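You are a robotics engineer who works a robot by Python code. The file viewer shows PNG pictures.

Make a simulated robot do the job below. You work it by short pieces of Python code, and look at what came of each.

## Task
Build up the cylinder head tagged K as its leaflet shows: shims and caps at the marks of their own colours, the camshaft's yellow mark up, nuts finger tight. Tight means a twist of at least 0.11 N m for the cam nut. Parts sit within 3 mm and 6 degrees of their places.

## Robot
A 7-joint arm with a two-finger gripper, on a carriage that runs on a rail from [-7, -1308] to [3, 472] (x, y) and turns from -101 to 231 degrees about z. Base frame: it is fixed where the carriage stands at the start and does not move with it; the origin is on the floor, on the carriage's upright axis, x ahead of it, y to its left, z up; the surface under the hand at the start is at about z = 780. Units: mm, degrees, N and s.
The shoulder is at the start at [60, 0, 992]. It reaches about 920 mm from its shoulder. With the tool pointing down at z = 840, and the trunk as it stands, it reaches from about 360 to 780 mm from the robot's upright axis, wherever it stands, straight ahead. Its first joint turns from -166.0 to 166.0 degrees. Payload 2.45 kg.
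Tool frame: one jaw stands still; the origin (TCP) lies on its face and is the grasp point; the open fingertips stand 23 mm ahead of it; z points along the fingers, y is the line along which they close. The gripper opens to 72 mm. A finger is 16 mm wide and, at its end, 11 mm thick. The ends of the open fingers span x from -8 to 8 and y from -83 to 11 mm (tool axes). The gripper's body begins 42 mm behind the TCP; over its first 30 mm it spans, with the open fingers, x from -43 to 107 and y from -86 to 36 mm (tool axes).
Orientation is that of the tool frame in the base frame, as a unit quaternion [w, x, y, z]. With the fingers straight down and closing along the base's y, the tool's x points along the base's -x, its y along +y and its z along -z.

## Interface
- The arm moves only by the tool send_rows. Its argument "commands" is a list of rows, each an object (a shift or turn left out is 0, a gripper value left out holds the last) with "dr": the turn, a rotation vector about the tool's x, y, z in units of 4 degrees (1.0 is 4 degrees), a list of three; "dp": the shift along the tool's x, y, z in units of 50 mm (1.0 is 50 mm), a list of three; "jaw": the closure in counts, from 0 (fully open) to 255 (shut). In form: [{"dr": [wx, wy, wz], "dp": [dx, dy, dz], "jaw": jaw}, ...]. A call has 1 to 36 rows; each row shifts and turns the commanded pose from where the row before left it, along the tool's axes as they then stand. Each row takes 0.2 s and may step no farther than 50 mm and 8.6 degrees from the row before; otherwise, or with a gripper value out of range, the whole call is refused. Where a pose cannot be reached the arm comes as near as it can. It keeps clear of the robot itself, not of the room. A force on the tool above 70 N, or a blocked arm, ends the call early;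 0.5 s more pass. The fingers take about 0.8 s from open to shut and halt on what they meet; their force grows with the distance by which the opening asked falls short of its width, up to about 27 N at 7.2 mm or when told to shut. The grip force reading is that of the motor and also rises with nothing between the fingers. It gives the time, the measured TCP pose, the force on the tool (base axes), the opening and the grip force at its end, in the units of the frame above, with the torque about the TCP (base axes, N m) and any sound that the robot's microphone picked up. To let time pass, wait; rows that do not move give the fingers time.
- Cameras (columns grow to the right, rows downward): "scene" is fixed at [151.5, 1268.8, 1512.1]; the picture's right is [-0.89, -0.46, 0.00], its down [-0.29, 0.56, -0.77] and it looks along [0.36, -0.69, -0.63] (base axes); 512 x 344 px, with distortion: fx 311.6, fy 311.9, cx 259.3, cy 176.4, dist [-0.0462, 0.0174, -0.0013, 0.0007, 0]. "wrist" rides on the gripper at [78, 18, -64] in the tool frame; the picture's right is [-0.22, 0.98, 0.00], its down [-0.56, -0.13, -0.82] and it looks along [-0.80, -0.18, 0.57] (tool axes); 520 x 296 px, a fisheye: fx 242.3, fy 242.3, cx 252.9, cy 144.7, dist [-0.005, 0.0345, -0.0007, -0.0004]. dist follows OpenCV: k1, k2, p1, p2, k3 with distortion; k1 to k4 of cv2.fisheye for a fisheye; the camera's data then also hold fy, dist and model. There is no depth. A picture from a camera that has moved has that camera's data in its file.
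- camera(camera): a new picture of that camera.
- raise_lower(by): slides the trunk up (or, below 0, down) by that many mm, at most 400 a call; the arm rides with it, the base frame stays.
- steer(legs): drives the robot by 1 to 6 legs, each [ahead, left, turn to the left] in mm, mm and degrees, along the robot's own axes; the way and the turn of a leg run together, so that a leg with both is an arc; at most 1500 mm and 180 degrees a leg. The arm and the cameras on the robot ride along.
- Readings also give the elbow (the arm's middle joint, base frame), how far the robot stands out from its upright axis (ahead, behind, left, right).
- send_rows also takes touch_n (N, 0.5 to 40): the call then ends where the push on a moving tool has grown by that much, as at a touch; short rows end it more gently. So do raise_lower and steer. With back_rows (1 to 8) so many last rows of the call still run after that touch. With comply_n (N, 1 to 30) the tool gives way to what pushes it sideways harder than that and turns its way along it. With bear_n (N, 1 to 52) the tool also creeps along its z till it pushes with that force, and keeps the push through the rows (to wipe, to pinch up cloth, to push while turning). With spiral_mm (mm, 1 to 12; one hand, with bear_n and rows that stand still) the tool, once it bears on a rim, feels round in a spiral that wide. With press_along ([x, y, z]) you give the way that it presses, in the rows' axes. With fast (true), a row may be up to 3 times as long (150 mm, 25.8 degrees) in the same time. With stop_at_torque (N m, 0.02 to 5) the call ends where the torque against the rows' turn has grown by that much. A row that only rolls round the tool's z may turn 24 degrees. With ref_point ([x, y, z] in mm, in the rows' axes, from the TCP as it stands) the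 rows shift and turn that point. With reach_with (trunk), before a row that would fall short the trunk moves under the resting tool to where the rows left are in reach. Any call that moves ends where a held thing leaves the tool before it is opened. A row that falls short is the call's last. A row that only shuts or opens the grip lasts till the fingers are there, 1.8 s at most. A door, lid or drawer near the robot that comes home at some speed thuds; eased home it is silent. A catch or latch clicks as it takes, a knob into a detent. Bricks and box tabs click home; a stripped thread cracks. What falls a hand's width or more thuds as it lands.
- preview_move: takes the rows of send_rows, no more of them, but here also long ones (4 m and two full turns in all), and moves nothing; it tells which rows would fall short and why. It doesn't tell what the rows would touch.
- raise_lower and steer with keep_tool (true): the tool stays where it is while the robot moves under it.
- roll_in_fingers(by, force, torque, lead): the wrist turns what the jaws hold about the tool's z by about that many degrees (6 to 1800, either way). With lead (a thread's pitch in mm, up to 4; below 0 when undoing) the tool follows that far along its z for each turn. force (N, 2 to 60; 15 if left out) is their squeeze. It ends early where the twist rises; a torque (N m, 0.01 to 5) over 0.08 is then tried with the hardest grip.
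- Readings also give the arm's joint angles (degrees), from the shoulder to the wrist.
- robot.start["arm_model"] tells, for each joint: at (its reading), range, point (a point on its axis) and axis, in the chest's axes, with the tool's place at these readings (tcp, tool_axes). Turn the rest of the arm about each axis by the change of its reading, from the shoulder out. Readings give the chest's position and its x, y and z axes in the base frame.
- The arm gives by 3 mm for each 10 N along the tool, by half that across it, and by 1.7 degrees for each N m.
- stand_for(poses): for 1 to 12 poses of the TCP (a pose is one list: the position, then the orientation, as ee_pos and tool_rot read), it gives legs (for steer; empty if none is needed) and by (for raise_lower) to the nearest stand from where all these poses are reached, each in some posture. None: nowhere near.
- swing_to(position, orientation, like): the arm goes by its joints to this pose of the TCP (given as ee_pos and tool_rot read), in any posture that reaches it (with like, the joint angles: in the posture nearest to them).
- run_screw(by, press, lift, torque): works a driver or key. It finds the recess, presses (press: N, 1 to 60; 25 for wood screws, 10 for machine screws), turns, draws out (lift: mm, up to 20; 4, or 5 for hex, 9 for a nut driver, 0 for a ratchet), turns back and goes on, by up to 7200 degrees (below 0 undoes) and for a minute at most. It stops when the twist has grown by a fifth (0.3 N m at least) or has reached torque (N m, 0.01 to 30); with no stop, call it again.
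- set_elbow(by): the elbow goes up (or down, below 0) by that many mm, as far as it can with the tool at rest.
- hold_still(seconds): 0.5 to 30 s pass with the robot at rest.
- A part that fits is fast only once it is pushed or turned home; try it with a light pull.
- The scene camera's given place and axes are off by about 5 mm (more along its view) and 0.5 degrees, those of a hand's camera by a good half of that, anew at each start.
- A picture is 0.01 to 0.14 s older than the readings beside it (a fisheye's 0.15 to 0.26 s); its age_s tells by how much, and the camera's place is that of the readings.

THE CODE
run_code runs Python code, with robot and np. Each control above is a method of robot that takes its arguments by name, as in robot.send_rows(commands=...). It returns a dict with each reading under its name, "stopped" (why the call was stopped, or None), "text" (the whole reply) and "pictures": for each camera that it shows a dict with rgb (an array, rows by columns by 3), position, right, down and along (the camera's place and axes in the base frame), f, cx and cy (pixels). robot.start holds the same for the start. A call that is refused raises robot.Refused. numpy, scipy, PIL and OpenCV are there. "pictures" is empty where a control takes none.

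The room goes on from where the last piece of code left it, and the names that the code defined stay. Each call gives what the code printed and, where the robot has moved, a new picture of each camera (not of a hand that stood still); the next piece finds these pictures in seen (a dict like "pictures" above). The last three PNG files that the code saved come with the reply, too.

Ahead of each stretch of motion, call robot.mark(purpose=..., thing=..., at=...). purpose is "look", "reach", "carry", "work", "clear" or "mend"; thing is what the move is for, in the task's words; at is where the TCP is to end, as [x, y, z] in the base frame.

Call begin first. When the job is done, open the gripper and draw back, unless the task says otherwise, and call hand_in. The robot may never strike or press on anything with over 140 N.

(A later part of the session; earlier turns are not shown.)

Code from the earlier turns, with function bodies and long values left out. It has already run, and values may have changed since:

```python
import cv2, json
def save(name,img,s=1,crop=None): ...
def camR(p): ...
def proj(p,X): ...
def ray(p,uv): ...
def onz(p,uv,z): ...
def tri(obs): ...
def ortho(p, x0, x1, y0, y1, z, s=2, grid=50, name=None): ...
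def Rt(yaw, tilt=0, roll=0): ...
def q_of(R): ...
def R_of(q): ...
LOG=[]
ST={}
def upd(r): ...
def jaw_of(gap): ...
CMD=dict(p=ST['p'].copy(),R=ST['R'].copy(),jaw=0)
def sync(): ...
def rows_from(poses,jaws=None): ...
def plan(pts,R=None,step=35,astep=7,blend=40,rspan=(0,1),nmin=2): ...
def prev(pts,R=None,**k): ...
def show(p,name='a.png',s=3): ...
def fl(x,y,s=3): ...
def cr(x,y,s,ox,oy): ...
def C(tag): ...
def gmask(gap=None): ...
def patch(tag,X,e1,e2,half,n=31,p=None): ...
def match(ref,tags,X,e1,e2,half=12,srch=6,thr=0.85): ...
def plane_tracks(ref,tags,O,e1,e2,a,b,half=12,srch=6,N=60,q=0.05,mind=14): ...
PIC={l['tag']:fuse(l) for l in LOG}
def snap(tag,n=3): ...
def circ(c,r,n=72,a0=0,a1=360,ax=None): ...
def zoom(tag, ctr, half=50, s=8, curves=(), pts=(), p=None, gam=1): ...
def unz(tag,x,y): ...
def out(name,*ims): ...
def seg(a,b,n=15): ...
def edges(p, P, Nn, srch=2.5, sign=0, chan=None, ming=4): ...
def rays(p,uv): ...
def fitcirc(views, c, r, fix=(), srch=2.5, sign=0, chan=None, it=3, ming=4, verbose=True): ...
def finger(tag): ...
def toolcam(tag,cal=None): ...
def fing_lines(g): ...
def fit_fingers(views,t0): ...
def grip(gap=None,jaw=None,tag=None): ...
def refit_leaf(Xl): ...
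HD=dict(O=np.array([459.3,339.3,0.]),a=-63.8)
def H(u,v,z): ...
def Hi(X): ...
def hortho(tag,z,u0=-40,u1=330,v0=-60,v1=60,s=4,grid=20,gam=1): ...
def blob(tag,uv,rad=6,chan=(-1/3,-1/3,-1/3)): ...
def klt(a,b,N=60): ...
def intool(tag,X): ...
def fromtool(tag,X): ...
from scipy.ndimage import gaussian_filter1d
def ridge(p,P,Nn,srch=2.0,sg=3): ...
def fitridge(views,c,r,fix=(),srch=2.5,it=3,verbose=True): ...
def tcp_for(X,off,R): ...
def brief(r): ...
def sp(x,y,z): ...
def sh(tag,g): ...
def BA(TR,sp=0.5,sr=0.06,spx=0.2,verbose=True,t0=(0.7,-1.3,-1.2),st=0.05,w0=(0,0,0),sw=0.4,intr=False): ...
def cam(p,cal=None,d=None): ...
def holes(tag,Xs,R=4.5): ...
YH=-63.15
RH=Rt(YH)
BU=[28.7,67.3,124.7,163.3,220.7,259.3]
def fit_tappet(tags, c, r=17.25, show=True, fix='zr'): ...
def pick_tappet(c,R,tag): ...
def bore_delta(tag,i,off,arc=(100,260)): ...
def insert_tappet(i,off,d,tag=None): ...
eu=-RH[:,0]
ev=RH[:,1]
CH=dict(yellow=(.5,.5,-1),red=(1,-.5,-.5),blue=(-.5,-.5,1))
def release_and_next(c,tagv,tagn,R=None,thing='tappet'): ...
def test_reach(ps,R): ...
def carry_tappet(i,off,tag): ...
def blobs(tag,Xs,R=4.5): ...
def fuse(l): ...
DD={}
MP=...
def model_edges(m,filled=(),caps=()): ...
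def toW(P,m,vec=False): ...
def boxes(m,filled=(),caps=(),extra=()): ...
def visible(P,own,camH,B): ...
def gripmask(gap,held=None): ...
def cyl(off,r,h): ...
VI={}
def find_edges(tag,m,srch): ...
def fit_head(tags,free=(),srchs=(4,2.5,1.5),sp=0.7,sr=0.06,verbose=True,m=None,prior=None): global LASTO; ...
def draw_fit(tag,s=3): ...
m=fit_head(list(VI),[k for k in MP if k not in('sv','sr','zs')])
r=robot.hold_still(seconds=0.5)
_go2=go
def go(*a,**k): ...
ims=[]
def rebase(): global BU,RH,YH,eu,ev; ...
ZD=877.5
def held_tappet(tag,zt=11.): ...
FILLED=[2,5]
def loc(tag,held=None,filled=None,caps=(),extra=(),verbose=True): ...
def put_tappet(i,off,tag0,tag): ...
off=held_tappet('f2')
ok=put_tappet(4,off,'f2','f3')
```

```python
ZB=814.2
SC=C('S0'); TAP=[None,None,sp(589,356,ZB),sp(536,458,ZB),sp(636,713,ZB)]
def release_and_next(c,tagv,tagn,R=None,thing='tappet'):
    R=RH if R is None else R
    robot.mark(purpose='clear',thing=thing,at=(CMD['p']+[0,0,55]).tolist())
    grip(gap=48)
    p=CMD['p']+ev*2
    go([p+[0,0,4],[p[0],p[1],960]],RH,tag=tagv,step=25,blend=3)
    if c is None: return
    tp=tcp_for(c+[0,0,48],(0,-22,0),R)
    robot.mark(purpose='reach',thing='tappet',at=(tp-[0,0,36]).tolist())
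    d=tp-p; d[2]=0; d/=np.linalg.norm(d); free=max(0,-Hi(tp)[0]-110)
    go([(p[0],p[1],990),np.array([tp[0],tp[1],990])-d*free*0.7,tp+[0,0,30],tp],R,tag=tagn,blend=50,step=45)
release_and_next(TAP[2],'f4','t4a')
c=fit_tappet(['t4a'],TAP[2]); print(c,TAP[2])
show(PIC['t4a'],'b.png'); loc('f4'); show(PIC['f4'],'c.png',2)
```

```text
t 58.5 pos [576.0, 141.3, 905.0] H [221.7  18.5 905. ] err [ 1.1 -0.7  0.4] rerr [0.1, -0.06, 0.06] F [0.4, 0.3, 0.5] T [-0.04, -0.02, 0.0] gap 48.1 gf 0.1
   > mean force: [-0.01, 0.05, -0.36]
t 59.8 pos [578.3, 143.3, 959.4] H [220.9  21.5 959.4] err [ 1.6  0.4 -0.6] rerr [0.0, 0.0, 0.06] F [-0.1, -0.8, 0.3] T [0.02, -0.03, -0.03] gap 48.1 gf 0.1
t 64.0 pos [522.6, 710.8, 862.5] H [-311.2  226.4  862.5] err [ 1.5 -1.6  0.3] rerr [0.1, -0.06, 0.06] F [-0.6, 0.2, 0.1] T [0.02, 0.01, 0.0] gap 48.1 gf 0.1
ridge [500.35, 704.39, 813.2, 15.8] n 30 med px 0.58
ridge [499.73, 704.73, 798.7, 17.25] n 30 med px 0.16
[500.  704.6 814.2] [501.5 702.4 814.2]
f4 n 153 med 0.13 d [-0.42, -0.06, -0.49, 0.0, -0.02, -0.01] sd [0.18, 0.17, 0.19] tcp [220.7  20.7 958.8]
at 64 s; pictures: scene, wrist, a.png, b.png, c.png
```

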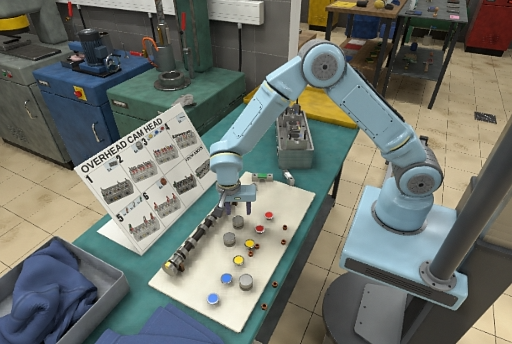

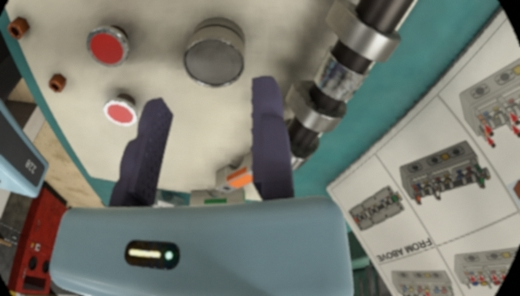

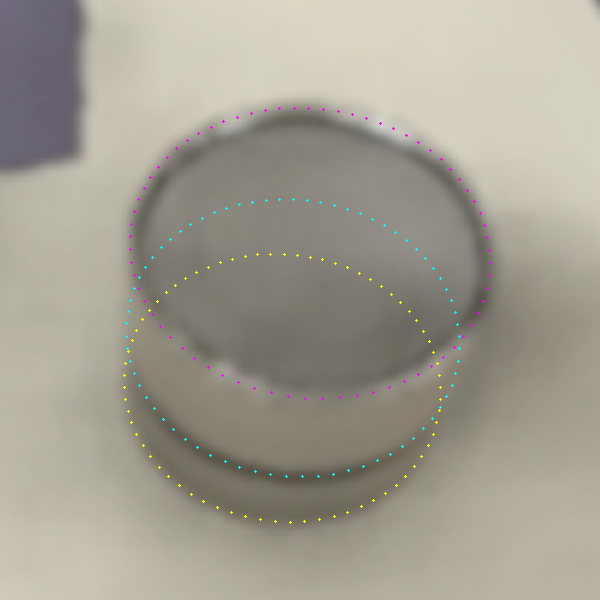

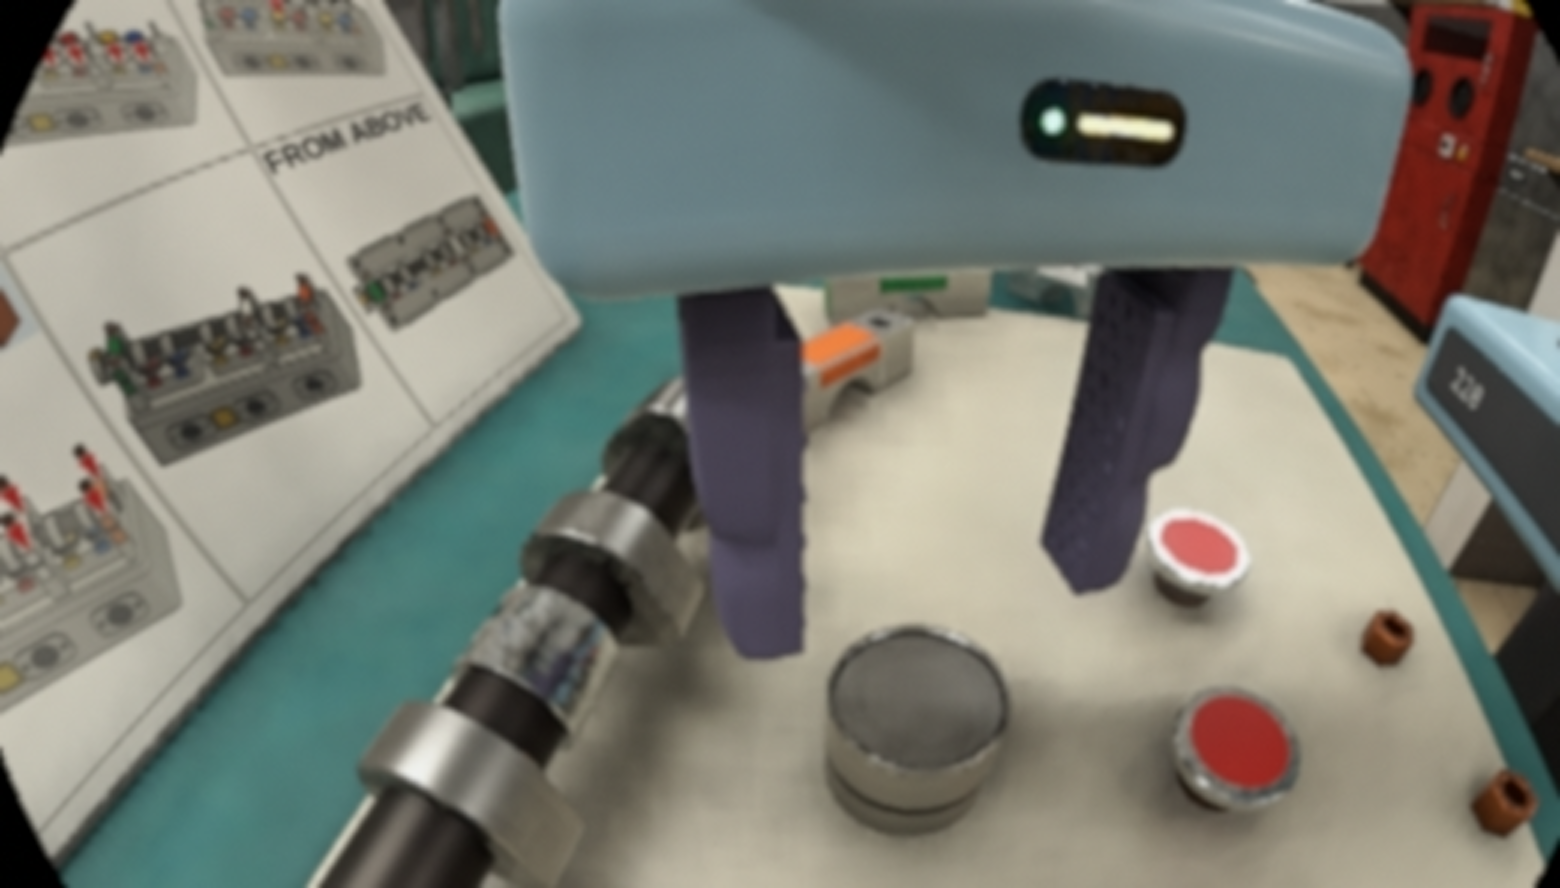

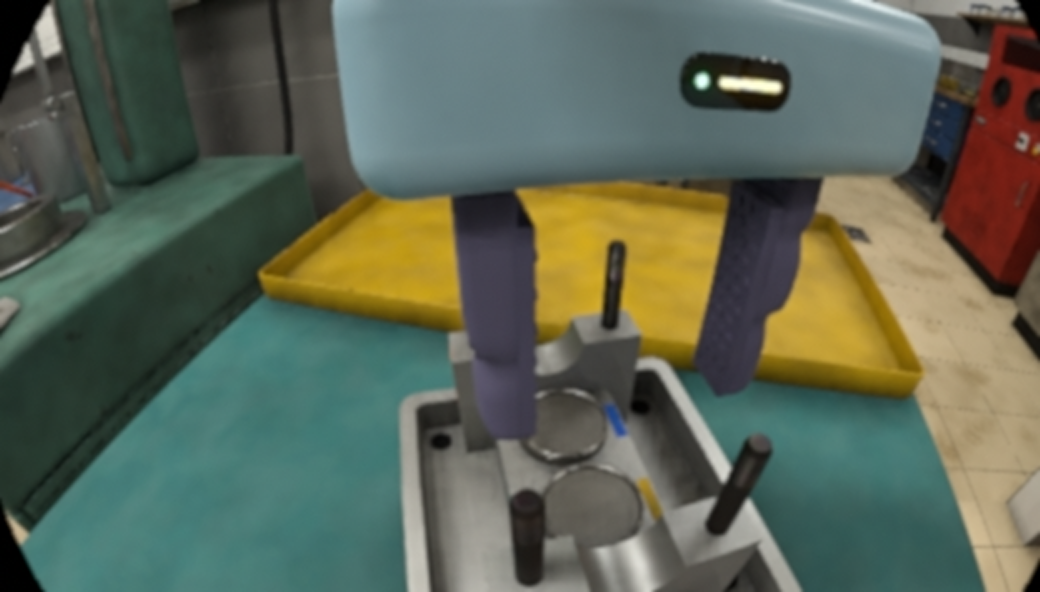

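```python
def pick_tappet(c,R,tag):
    tp=tcp_for(c+[0,0,12],(0,-19,0),R)
    robot.mark(purpose='reach',thing='tappet',at=tp.tolist())
    go([tp+[0,0,14]+R[:,1]*1.5,tp],R,step=14,blend=8)
    grip(gap=27,tag=tag)
    assert 30<ST['r']['finger_gap']<37
    return held_tappet(tag)
CMD['p']=CMD['p']+[0.5,-0.5,0]
off=pick_tappet(c,RH,'t4c'); print(off)
carry_tappet(3,off,'g1')
off=held_tappet('g1')
ok=put_tappet(3,off,'g1','g2'); print(ok)
```

```text
t 65.0 pos [516.0, 713.9, 826.1] H [-316.9  221.9  826.1] err [-1.   0.8 -0.1] rerr [0.0, 0.0, 0.06] F [-0.1, 0.5, 0.9] T [-0.04, 0.0, 0.01] gap 48.1 gf 0.0
t 66.1 pos [515.9, 713.8, 826.0] H [-316.9  221.8  826. ] err [-0.7  0.4 -0.2] rerr [0.0, 0.0, 0.06] F [-0.8, -0.6, 0.1] T [0.0, -0.02, 0.01] gap 34.1 gf 27.1
   > mean force: [-0.22, 0.05, 0.08]
held [0.61, -17.99, 26.5] -> [0.7, -17.99, 26.41]
[  0.7 -18.   36.9]
t 70.1 pos [549.7, 192.2, 949.5] H [164.4  17.9 949.5] err [ 0.1 -0.4  2.1] rerr [0.1, -0.06, 0.06] F [0.4, -0.3, -1.0] T [-0.01, -0.01, 0.01] gap 34.1 gf 26.0
held [0.55, -17.97, 26.5] -> [0.59, -17.95, 26.45]
g1 n 189 med 0.13 d [-0.49, 0.46, -0.39, 0.01, 0.01, 0.01] sd [0.17, 0.16, 0.18] tcp [163.1  17.8 948.6]
d [ 0.4 -0.5  0. ] map [ -0.1   0.2 -33.7]
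t 71.3 pos [548.5, 193.6, 921.2] H [162.6  17.4 921.2] err [-1.3  1.3  0.8] rerr [0.0, 0.0, 0.06] F [0.2, 0.0, -1.1] T [-0.01, 0.01, 0.01] gap 34.1 gf 26.2
g2a n 169 med 0.13 d [0.51, -0.41, 0.16, -0.04, -0.05, 0.04] sd [0.16, 0.15, 0.15] tcp [162.8  17.5 920.7]
left [ 0.8 -0.7  0. ]
t 73.0 pos [549.9, 193.1, 904.4] H [163.7  18.4 904.4] err [-0.6  1.4  0.1] rerr [0.0, 0.0, 0.06] F [-0.5, 1.0, 0.2] T [-0.01, 0.0, 0.01] gap 34.1 gf 26.4
True
at 73 s; pictures: scene, wrist
```

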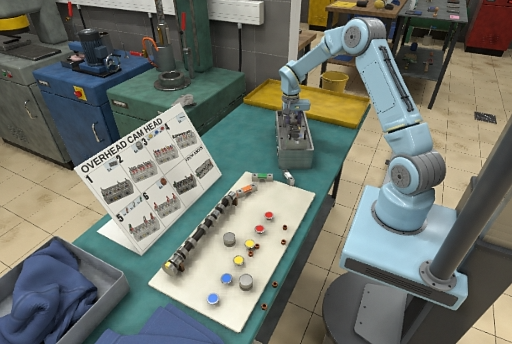

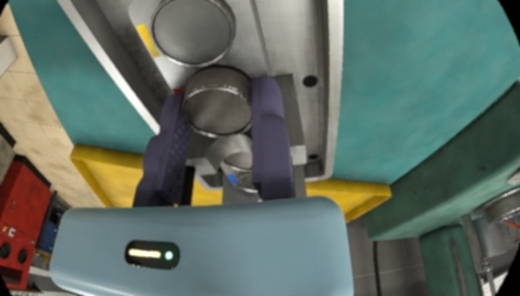

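```python
def release_and_next(c,tagv,tagn,R=None,thing='tappet',gap=48):
    R=RH if R is None else R
    robot.mark(purpose='clear',thing=thing,at=(CMD['p']+[0,0,55]).tolist())
    grip(gap=gap)
    p=CMD['p']+ev*2
    go([p+[0,0,4],[p[0],p[1],960]],RH,tag=tagv,step=25,blend=3)
    if c is None: return
    tp=tcp_for(c+[0,0,48],(0,-21,0),R)
    robot.mark(purpose='reach',thing='tappet',at=(tp-[0,0,36]).tolist())
    d=tp-p; d[2]=0; d/=np.linalg.norm(d); free=max(0,-Hi(tp)[0]-110)
    go([(p[0],p[1],990),np.array([tp[0],tp[1],990])-d*free*0.7,tp+[0,0,30],tp],R,tag=tagn,blend=50,step=45)
release_and_next(TAP[3]+[-1.5,2,0],'g3','t5a',gap=44)
c=fit_tappet(['t5a'],TAP[3]+[-1.5,2,0]); print(c,TAP[3])
show(PIC['t5a'],'b.png'); loc('g3'); show(PIC['g3'],'c.png',2)
```

```text
t 73.6 pos [549.9, 193.2, 904.4] H [163.6  18.5 904.4] err [-0.4  1.1  0.1] rerr [0.0, 0.0, 0.06] F [0.6, 0.9, 0.9] T [-0.01, -0.01, -0.01] gap 43.9 gf 0.1
   > mean force: [0.26, 0.4, -0.24]
t 74.9 pos [551.4, 194.4, 959.2] H [163.2  20.4 959.2] err [-0.7  1.4 -0.8] rerr [0.0, 0.0, 0.06] F [0.8, -0.5, 0.1] T [-0.02, 0.03, 0.0] gap 43.9 gf 0.0
t 78.8 pos [507.5, 783.4, 860.5] H [-382.9  245.5  860.5] err [-0.9 -0.1 -1.7] rerr [0.0, 0.0, 0.06] F [0.0, -0.2, -0.7] T [-0.01, -0.02, 0.01] gap 43.9 gf 0.0
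ridge [490.2, 776.71, 813.2, 15.8] n 29 med px 0.30
ridge [489.9, 776.77, 798.7, 17.25] n 30 med px 0.01
[490.  776.7 814.2] [491.2 772.  814.2]
g3 n 210 med 0.15 d [0.22, -0.3, -1.19, -0.01, -0.05, -0.02] sd [0.19, 0.18, 0.19] tcp [163.9  20.5 958.6]
at 79 s; pictures: scene, wrist, a.png, b.png, c.png
```

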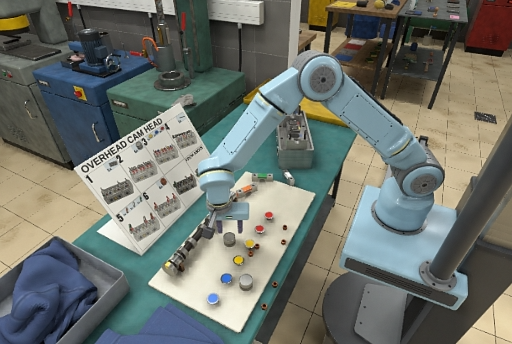

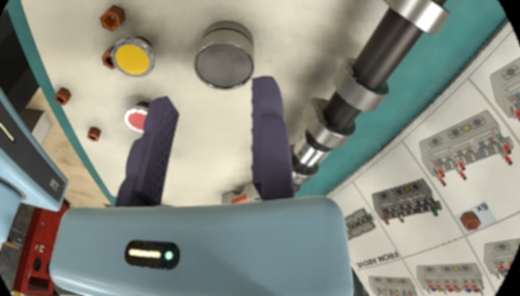

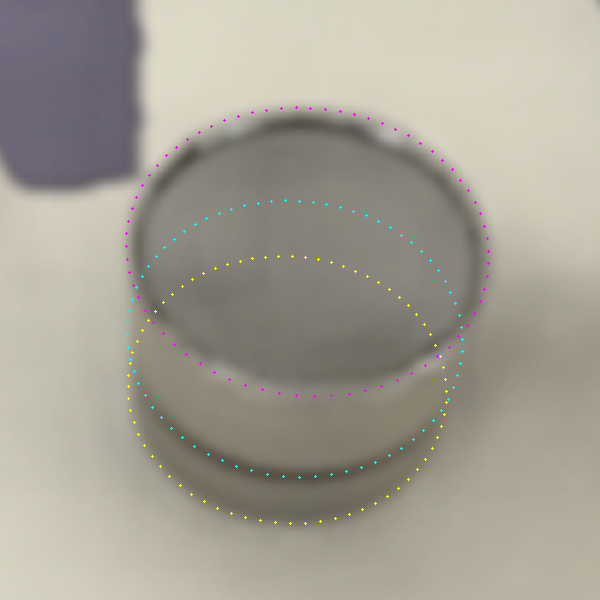

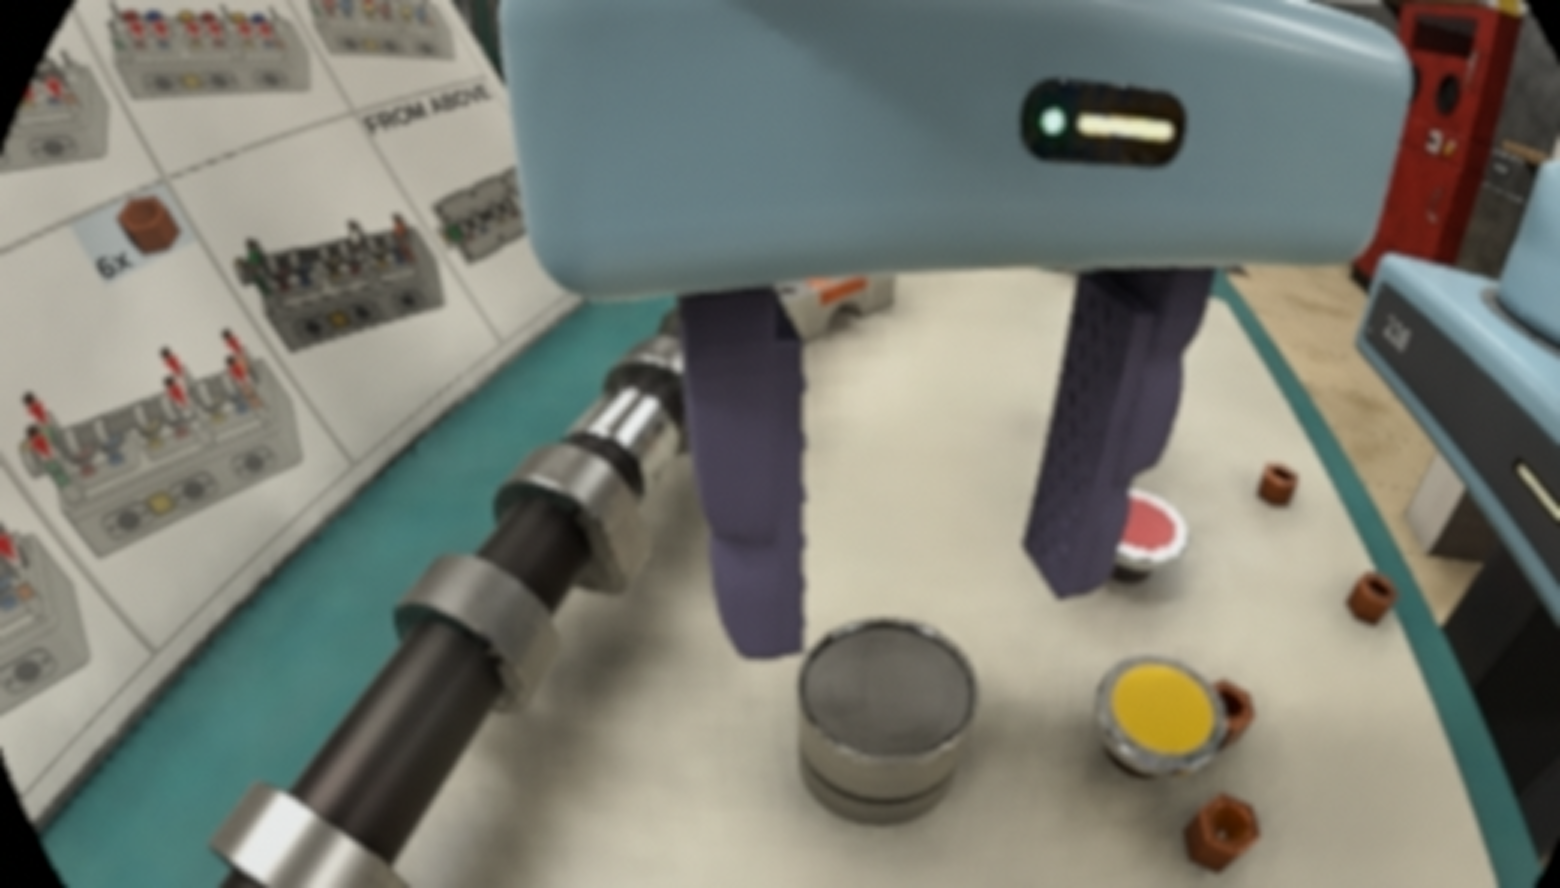

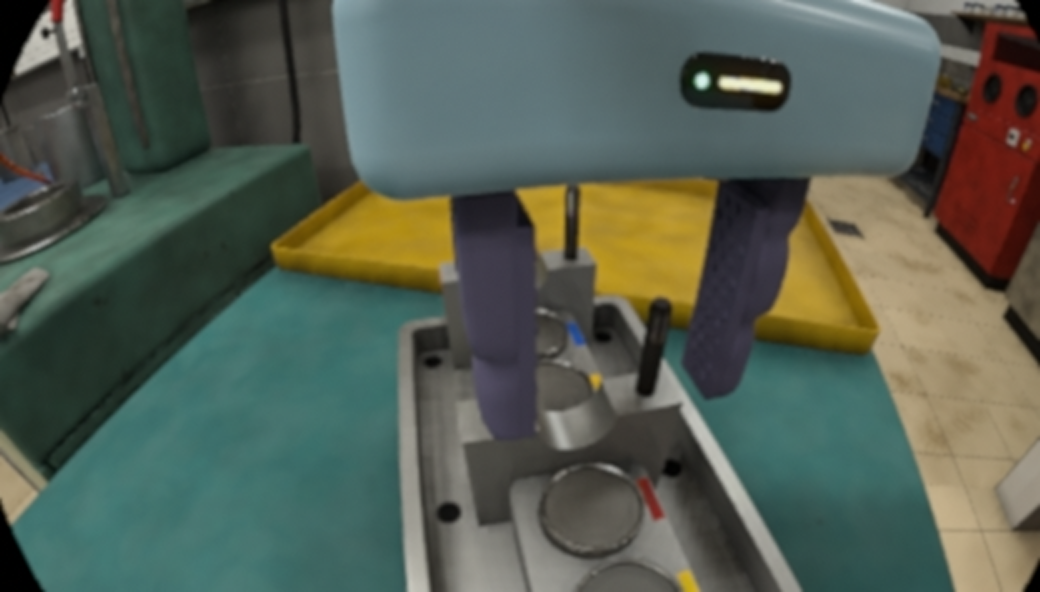

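```python
Xy,e=tri([(C('t5a'),fl(1162,710)),(C('S0'),cr(657,499,6,140,160))]); print(Xy,e)
Xr,e=tri([(C('t5a'),fl(1140,526)),(C('t4a'),fl(1240,743)),(C('S0'),cr(717,409,6,140,160))]); print(Xr,e)
tp=tcp_for(c+[0,0,12],(0,-19,0),RH); o=RH.T@(Xy-tp); print('shim in tool',o)
assert o[1]+15.5<-(44+11)-1 or abs(o[0])>24
off=pick_tappet(c,RH,'t5c'); print(off)
carry_tappet(1,off,'h1')
off=held_tappet('h1')
ok=put_tappet(1,off,'h1','h2'); print(ok)
```

```text
[430.8 763.6 804.5] [array([-0.2,  3.5]), array([-0.2,  0.8])]
[429.7 700.4 804.5] [array([0.2, 3.4]), array([ 0.8, -0.4]), array([0. , 0.9])]
shim in tool [ 15.  -77.8  21.7]
t 80.0 pos [504.9, 785.2, 826.4] H [-385.6  244.   826.4] err [-2.1 -0.1  0.2] rerr [0.0, 0.0, 0.06] F [0.0, -0.7, 0.1] T [-0.03, -0.01, -0.02] gap 43.9 gf 0.0
t 81.1 pos [504.8, 785.1, 826.2] H [-385.6  243.9  826.2] err [-1.5 -0.2 -0.1] rerr [0.0, 0.0, 0.06] F [0.0, 0.1, 0.3] T [0.0, 0.02, 0.04] gap 33.9 gf 26.3
   > mean force: [-0.09, -0.01, -0.04]
held [-0.72, -18.02, 26.5] -> [-0.59, -17.95, 26.31]
[ -0.6 -17.9  36.8]
t 84.9 pos [506.4, 277.8, 947.7] H [ 68.4  17.6 947.7] err [ 0.4 -1.6  0.4] rerr [0.0, 0.0, 0.06] F [-0.1, 0.6, -0.5] T [0.07, 0.0, 0.0] gap 33.9 gf 26.7
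held [-0.81, -17.97, 26.5] -> [-0.78, -17.94, 26.46]
h1 n 214 med 0.11 d [-1.02, 0.22, 1.06, -0.02, -0.01, 0.01] sd [0.17, 0.15, 0.18] tcp [ 68.1  17.5 948.4]
d [-0.3  1.6  0. ] map [ -0.2   0.7 -33. ]
t 86.0 pos [505.6, 279.4, 919.7] H [ 66.7  17.6 919.7] err [-0.3 -0.6 -0.8] rerr [0.0, 0.0, 0.06] F [0.0, -0.9, -0.6] T [0.02, -0.03, 0.0] gap 33.9 gf 26.2
h2a n 221 med 0.15 d [0.08, 0.49, 1.58, -0.04, -0.04, 0.02] sd [0.14, 0.11, 0.15] tcp [ 65.6  18.  921.7]
left [ 0.4 -0.9  0. ]
t 87.9 pos [506.3, 279.0, 904.3] H [ 67.3  18.  904.3] err [ 0.1 -0.3  0. ] rerr [0.0, 0.0, 0.06] F [0.2, -0.1, -0.7] T [0.01, 0.03, -0.02] gap 33.9 gf 26.2
True
at 88 s; pictures: scene, wrist
```

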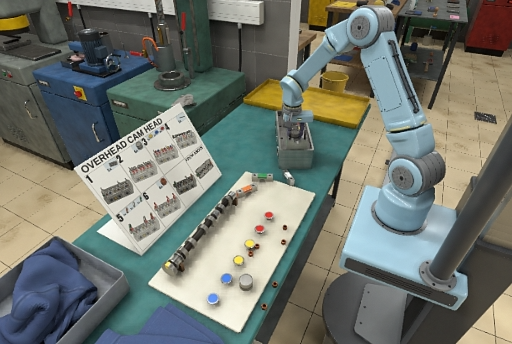

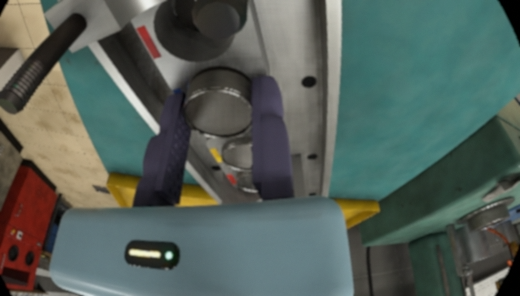

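```python
R6=Rt(-25)
release_and_next(TAP[4]+[-1.5,4,0],'h3','t6a',R=R6,gap=46)
c=fit_tappet(['t6a'],TAP[4]+[-1.5,4,0]); print(c,TAP[4])
show(PIC['t6a'],'b.png'); loc('h3'); show(PIC['h3'],'c.png',2)
```

```text
t 88.6 pos [506.3, 279.1, 904.3] H [ 67.2  18.1 904.3] err [ 0.1 -0.1  0. ] rerr [0.1, -0.06, 0.06] F [-0.7, 0.4, -0.8] T [0.02, 0.0, 0.0] gap 46.0 gf 0.0
   > mean force: [0.17, -0.03, -0.37]
t 89.9 pos [507.9, 281.1, 959.0] H [ 66.2  20.4 959. ] err [-0.1  1.  -1. ] rerr [0.0, 0.0, 0.06] F [1.3, -0.6, -0.1] T [-0.01, 0.0, 0.0] gap 46.0 gf 0.1
t 94.2 pos [389.5, 896.5, 861.6] H [-536.9  190.8  861.6] err [ 0.4  0.6 -0.6] rerr [-0.09, 0.14, -0.29] F [-0.1, 0.7, -0.5] T [-0.01, -0.02, 0.03] gap 46.0 gf 0.0
ridge [380.94, 878.89, 813.2, 15.8] n 30 med px 0.21
ridge [380.4, 879.47, 798.7, 17.25] n 30 med px 0.01
[380.7 879.2 814.2] [381.8 872.8 814.2]
h3 n 250 med 0.15 d [0.18, 0.7, 0.28, -0.01, -0.03, -0.02] sd [0.19, 0.16, 0.2] tcp [ 65.3  20.8 959.3]
at 94 s; pictures: scene, wrist, a.png, b.png, c.png
```

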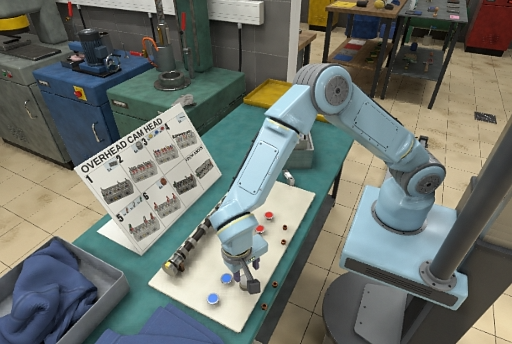

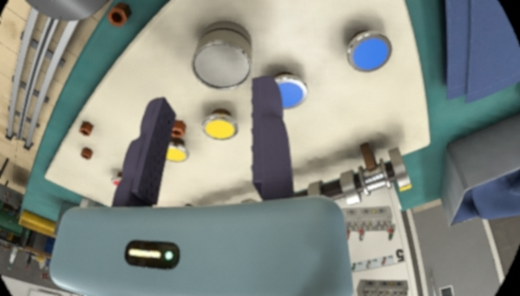

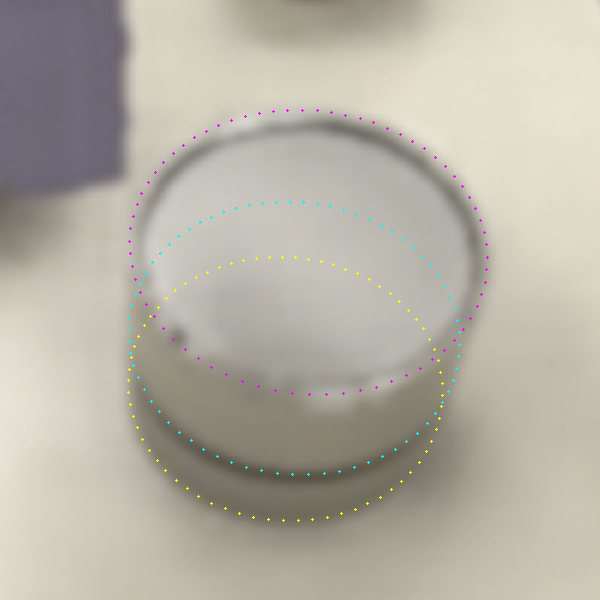

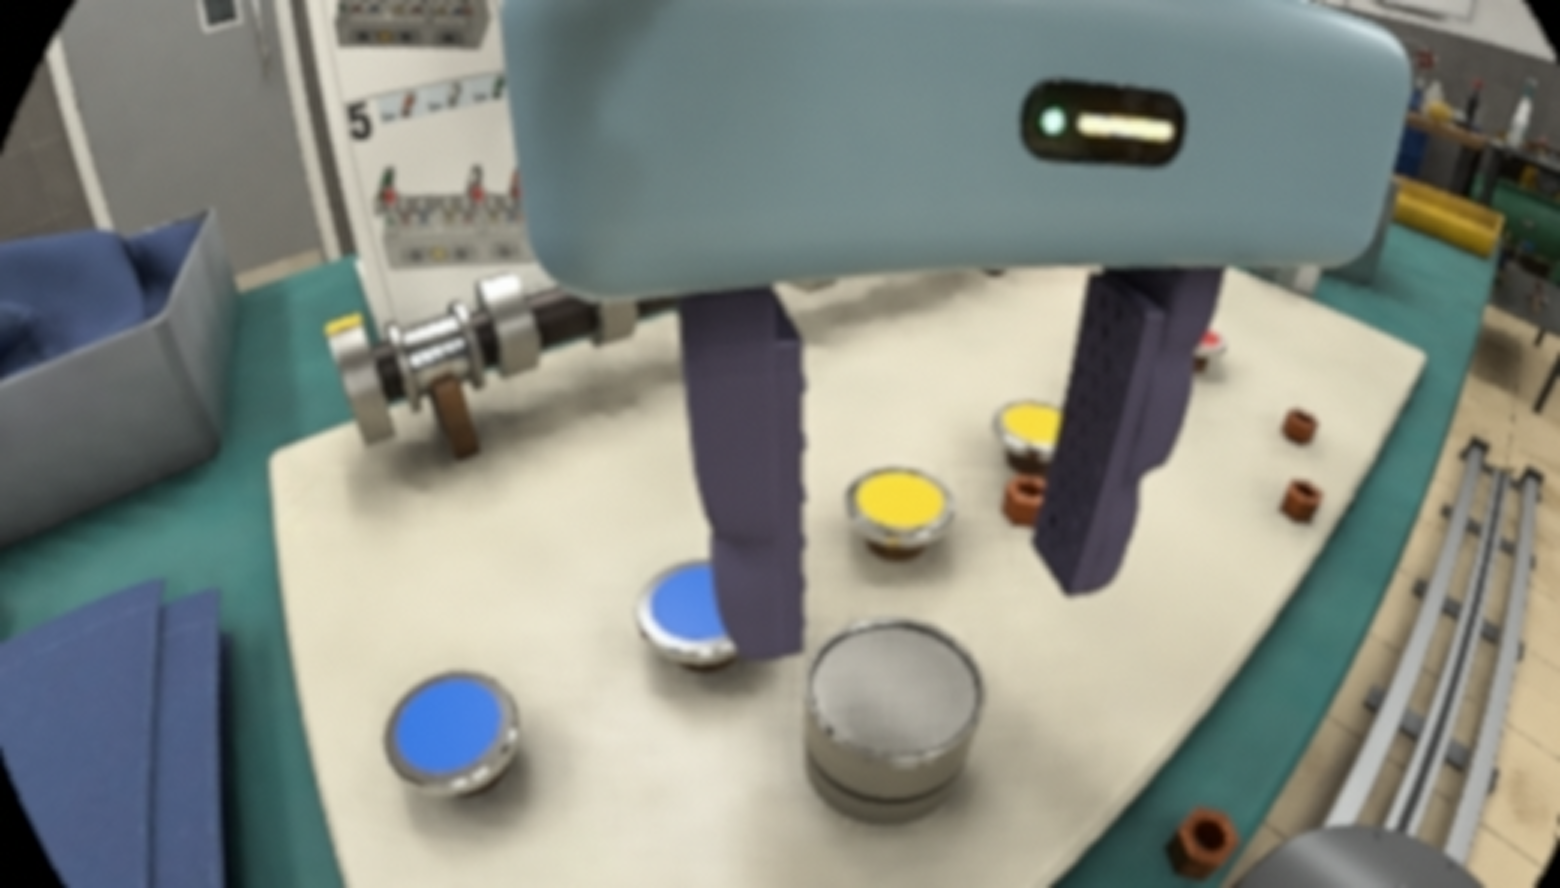

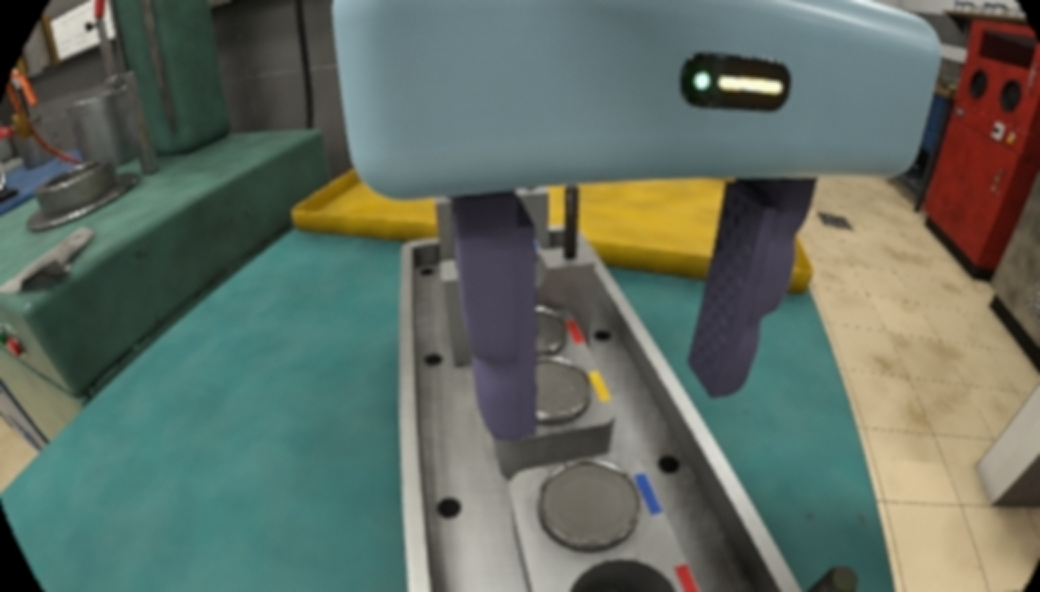

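```python
off=pick_tappet(c,R6,'t6c'); print(off)
def carry_tappet(i,off,tag):
    tp=tcp_for(H(BU[i],0,ZD+33),off,RH); p=CMD['p']
    robot.mark(purpose='carry',thing='tappet',at=(tp-[0,0,46]).tolist())
    d=tp-p; d[2]=0; L=np.linalg.norm(d); d/=L
    free=max(0,-Hi(p)[0]-110)
    via=np.array([p[0],p[1],1000])+d*min(free*0.7,L*0.5)
    go([p+[0,0,50],via,(tp[0],tp[1],1000),tp],RH,tag=tag,blend=35,step=45,rspan=(0.08,0.8))
carry_tappet(0,off,'i1')
off=held_tappet('i1')
ok=put_tappet(0,off,'i1','i2'); print(ok)
```

```text
t 95.3 pos [388.1, 897.0, 825.3] H [-538.   189.8  825.3] err [-0.6  0.6 -0.9] rerr [-0.29, 0.3, 0.04] F [0.3, 0.1, -0.1] T [0.02, 0.03, -0.01] gap 46.0 gf 0.1
t 96.5 pos [388.0, 896.8, 825.6] H [-537.8  189.6  825.6] err [-0.5  0.2 -0.3] rerr [-0.29, 0.3, 0.18] F [0.3, 0.0, 0.0] T [0.02, -0.03, -0.01] gap 34.2 gf 26.3
   > mean force: [0.04, 0.08, 0.17]
held [-0.24, -17.95, 26.5] -> [-0.23, -17.94, 26.5]
[ -0.2 -17.9  37. ]
t 100.7 pos [489.2, 314.0, 946.2] H [ 28.4  18.5 946.2] err [ 0.6  0.  -1.3] rerr [0.22, 0.14, -0.03] F [-0.1, -0.7, -0.4] T [0.02, -0.02, 0.02] gap 34.2 gf 26.2
held [-0.32, -17.87, 26.5] -> [-0.46, -17.93, 26.72]
i1 n 189 med 0.14 d [0.18, 0.3, 2.32, -0.07, -0.02, 0.04] sd [0.16, 0.14, 0.2] tcp [ 28.4  18.8 948.6]
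d [-0.9 -0.1  0. ] map [ -0.3   0.2 -32.3]
t 101.7 pos [489.1, 315.3, 921.4] H [ 27.2  19.  921.4] err [0.9 1.3 0.7] rerr [0.22, 0.14, -0.03] F [1.3, -0.3, -0.5] T [0.02, -0.01, -0.01] gap 34.2 gf 26.5
i2a n 194 med 0.16 d [0.05, -0.57, 1.28, -0.06, -0.02, -0.02] sd [0.13, 0.1, 0.16] tcp [ 27.8  18.6 922.6]
left [-0.4 -0.6  0. ]
t 103.5 pos [487.8, 313.3, 906.9] H [ 28.4  16.9 906.9] err [-0.1 -0.3  2.6] rerr [0.22, 0.14, -0.03] F [0.2, -0.2, -0.5] T [-0.01, 0.0, 0.0] gap 34.2 gf 26.4
False
at 104 s; pictures: scene, wrist
```

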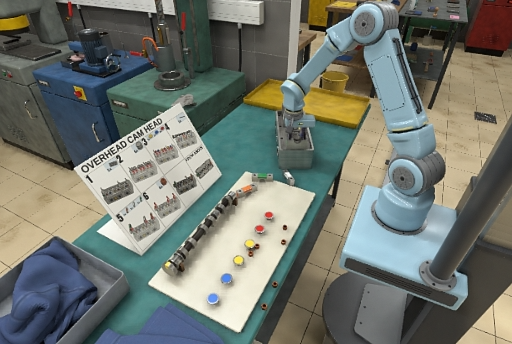

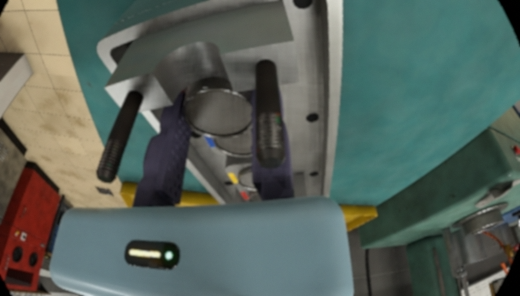

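```python
FILLED.append(0)
release_and_next(None,'i3',None,gap=44)
loc('i3'); show(PIC['i3'],'c.png',2)
SHP=[np.array([430,636.4+64*k,803.5]) for k in range(6)]
out('a.png',zoom('t6c',SHP[5],40,7,gam=.8),zoom('t6c',SHP[3],35,7,gam=.8),zoom('t6a',SHP[5],35,7,gam=.8))
out('b.png',zoom('t5c',SHP[2],40,7,gam=.8),zoom('t4c',SHP[1],40,7,gam=.8),zoom('t4c',SHP[0],30,7,gam=.8))
```

```text
t 104.1 pos [488.0, 313.5, 907.1] H [ 28.3  17.2 907.1] err [0.1 0.  2. ] rerr [0.32, 0.08, -0.03] F [0.5, 0.2, 1.1] T [0.02, -0.03, -0.05] gap 44.1 gf 0.1
   > mean force: [0.55, 0.24, 0.11]
t 105.3 pos [489.3, 314.0, 958.6] H [ 28.4  18.5 958.6] err [-0.4 -0.4 -1.4] rerr [0.06, 0.1, -0.03] F [-0.3, 0.4, 0.4] T [-0.01, 0.0, -0.03] gap 44.1 gf 0.1
i3 n 250 med 0.16 d [1.05, 0.89, -0.23, 0.0, -0.0, -0.02] sd [0.17, 0.15, 0.2] tcp [ 28.2  20.  958.5]
at 105 s; pictures: scene, wrist, c.png, a.png, b.png
```

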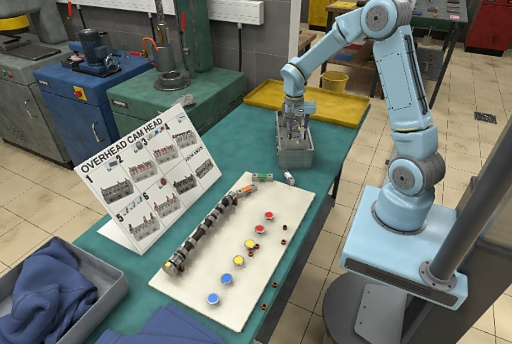

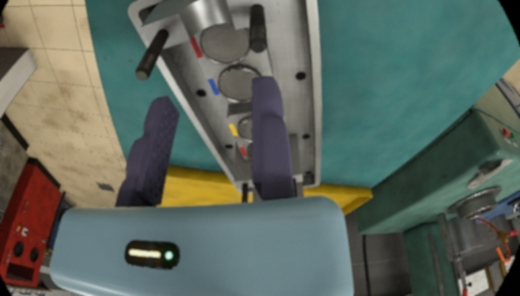

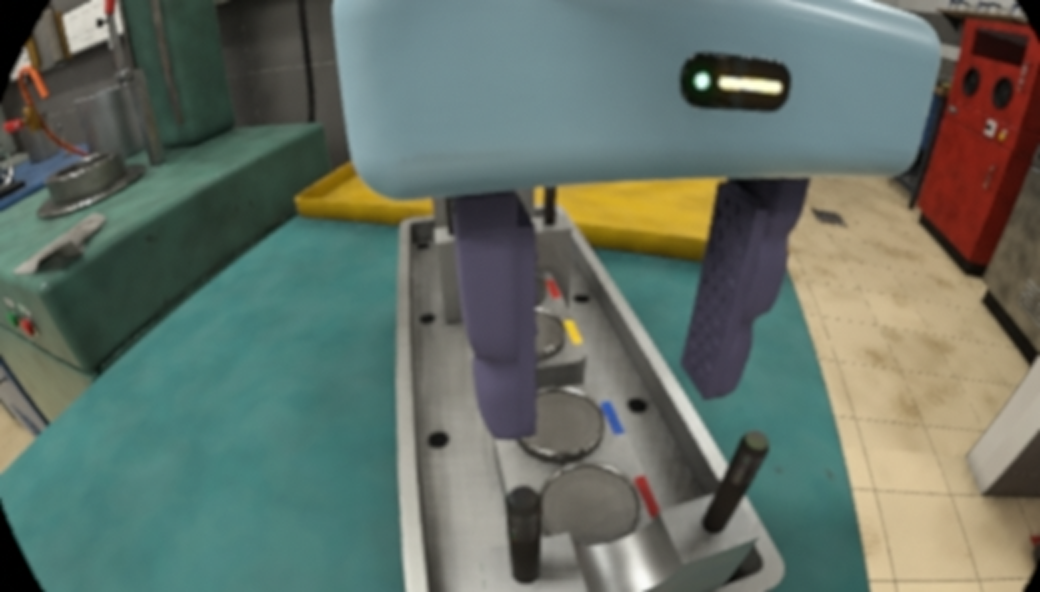

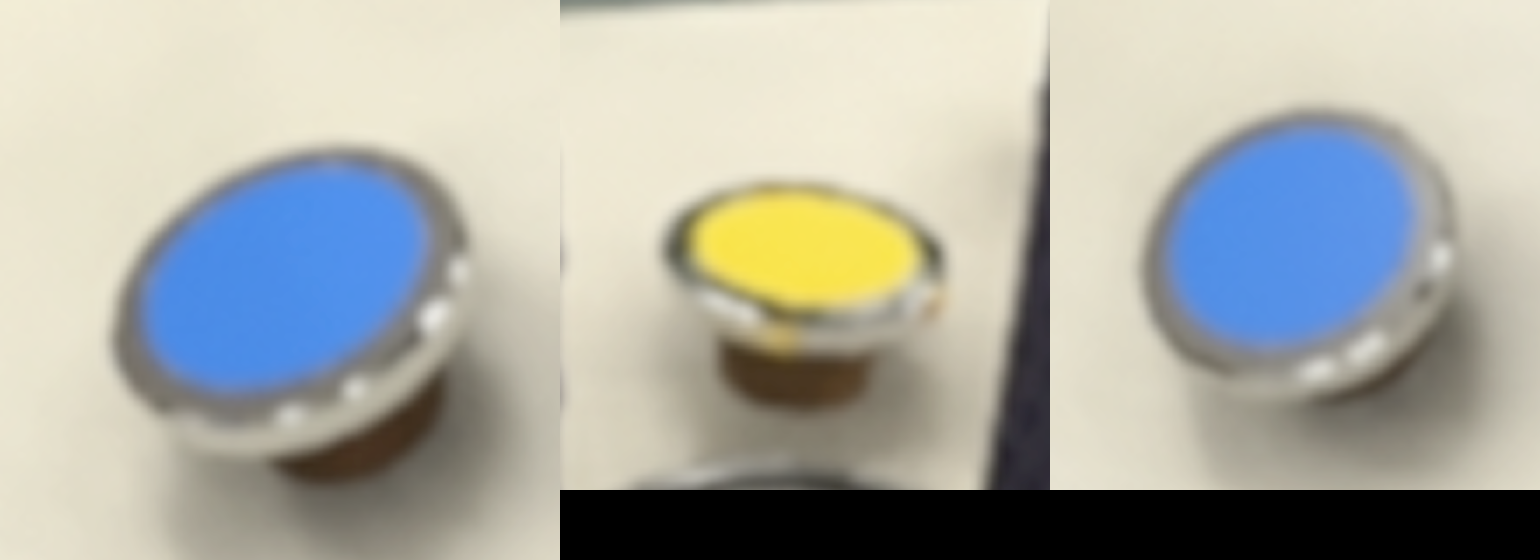

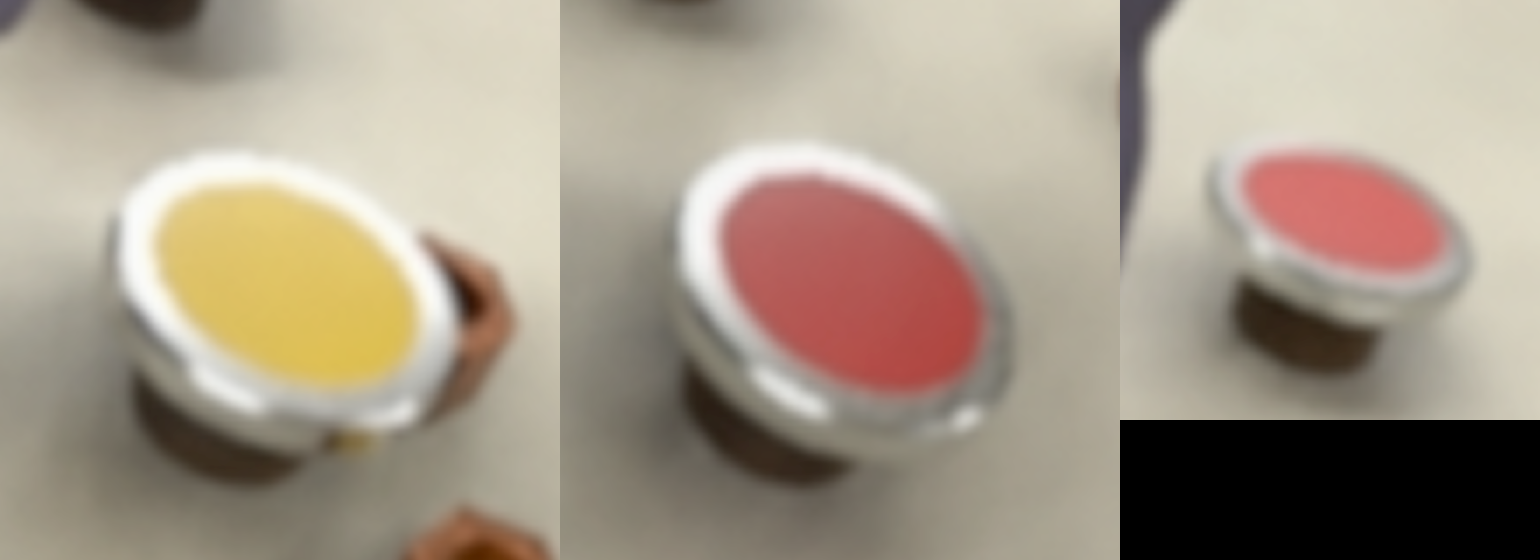

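```python
SCOL=['red','red','yellow','yellow','blue','blue']
def edges(p,P,Nn,srch=2.5,sign=0,chan=None,ming=4):
    t=np.arange(-srch,srch+1e-6,0.05); Q=P[:,None]+t[None,:,None]*Nn[:,None]; uv=proj(p,Q).astype(np.float32)
    img=((p['rgb'].astype(np.float32)/255)**2.2)*255
    if chan is not None: img=img@np.array(chan,np.float32)
    elif sign: img=img.mean(2)
    v=cv2.remap(img,uv[...,0],uv[...,1],cv2.INTER_CUBIC)
    g=gaussian_filter1d(v,4,axis=1,order=1,mode='nearest')*20
    g=np.linalg.norm(g,axis=2)/1.7 if g.ndim==3 else (g*sign if sign else np.abs(g))
    j=g.argmax(1); ar=np.arange(len(P)); ok=(j>2)&(j<len(t)-3)&(g[ar,j]>ming)
    H_,W=img.shape[:2]; e=uv[ar,j]; ok&=(e[:,0]>1)&(e[:,0]<W-2)&(e[:,1]>1)&(e[:,1]<H_-2)
    return e,ok,g[ar,j]
def shimfit(k,tags,c=None,r=12.4,fix='',verbose=True,arc=(0,360),srch=4):
    return fitcirc([(t,arc[0],arc[1]) for t in tags],SHP[k] if c is None else c,r,fix=fix,srch=srch,sign=-1,chan=CH[SCOL[k]],ming=8,verbose=verbose)
for k,tags in [(0,['t4a','t4c']),(1,['t4a','t4c']),(2,['t5a','t5c']),(3,['t6a','t6c']),(5,['t6a','t6c'])]:
    x=shimfit(k,tags)
    for t in tags: print('   ',t,shimfit(k,[t],x[:3],12.4,fix='r',verbose=False).round(2).tolist())
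x=shimfit(5,['t6c'],r=12.4,fix='r'); y=shimfit(1,['t4c'],r=12.4,fix='r')
out('a.png',zoom('t6c',x[:3],35,10,[circ(x[:3],12.4),circ(x[:3],15.5),circ(x[:3]-[0,0,4],15.5),circ(x[:3]-[0,0,16],9)],gam=.8),zoom('t4c',y[:3],35,10,[circ(y[:3],12.4),circ(y[:3],15.5),circ(y[:3]-[0,0,4],15.5),circ(y[:3]-[0,0,16],9)],gam=.8))
for t in ['d1','e5','g3','h3']:
    if t in('d1','e5'): loc(t,filled=VI[t]['filled'],verbose=False)
cs=lambda i:[circ(H(BU[i],0,MP['zd']),17.5),circ(H(BU[i],0,MP['zd']+3),17.5),circ(H(BU[i],0,MP['zd']+3),15.9)]
snapt='g2a'
out('b.png',zoom('g3',H(BU[3],0,878),35,10,cs(3),gam=.8),zoom('d1',H(BU[2],0,878),35,10,cs(2),gam=.8))
```

```text
circle [426.01, 630.38, 800.34, 12.56] n 144 med px 0.33
    t4a [427.35, 633.69, 802.89, 12.4]
    t4c [427.08, 632.44, 801.54, 12.4]
circle [425.99, 695.48, 799.61, 12.77] n 144 med px 0.26
    t4a [427.61, 697.27, 802.17, 12.4]
    t4c [428.24, 698.78, 802.67, 12.4]
circle [431.72, 767.76, 807.02, 11.54] n 144 med px 0.44
    t5a [427.81, 760.13, 797.54, 12.4]
    t5c [427.98, 761.8, 801.69, 12.4]
circle [429.97, 828.67, 803.52, 11.64] n 144 med px 0.35
    t6a [436.81, 821.3, 795.66, 12.4]
    t6c [436.43, 821.23, 798.1, 12.4]
circle [433.17, 956.35, 801.71, 11.99] n 144 med px 0.27
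    t6a [437.0, 956.9, 797.17, 12.4]
    t6c [437.04, 956.62, 798.57, 12.4]
circle [437.0, 956.61, 798.62, 12.4] n 72 med px 0.23
circle [428.16, 698.62, 802.55, 12.4] n 72 med px 0.26
at 105 s; pictures: a.png, b.png
```

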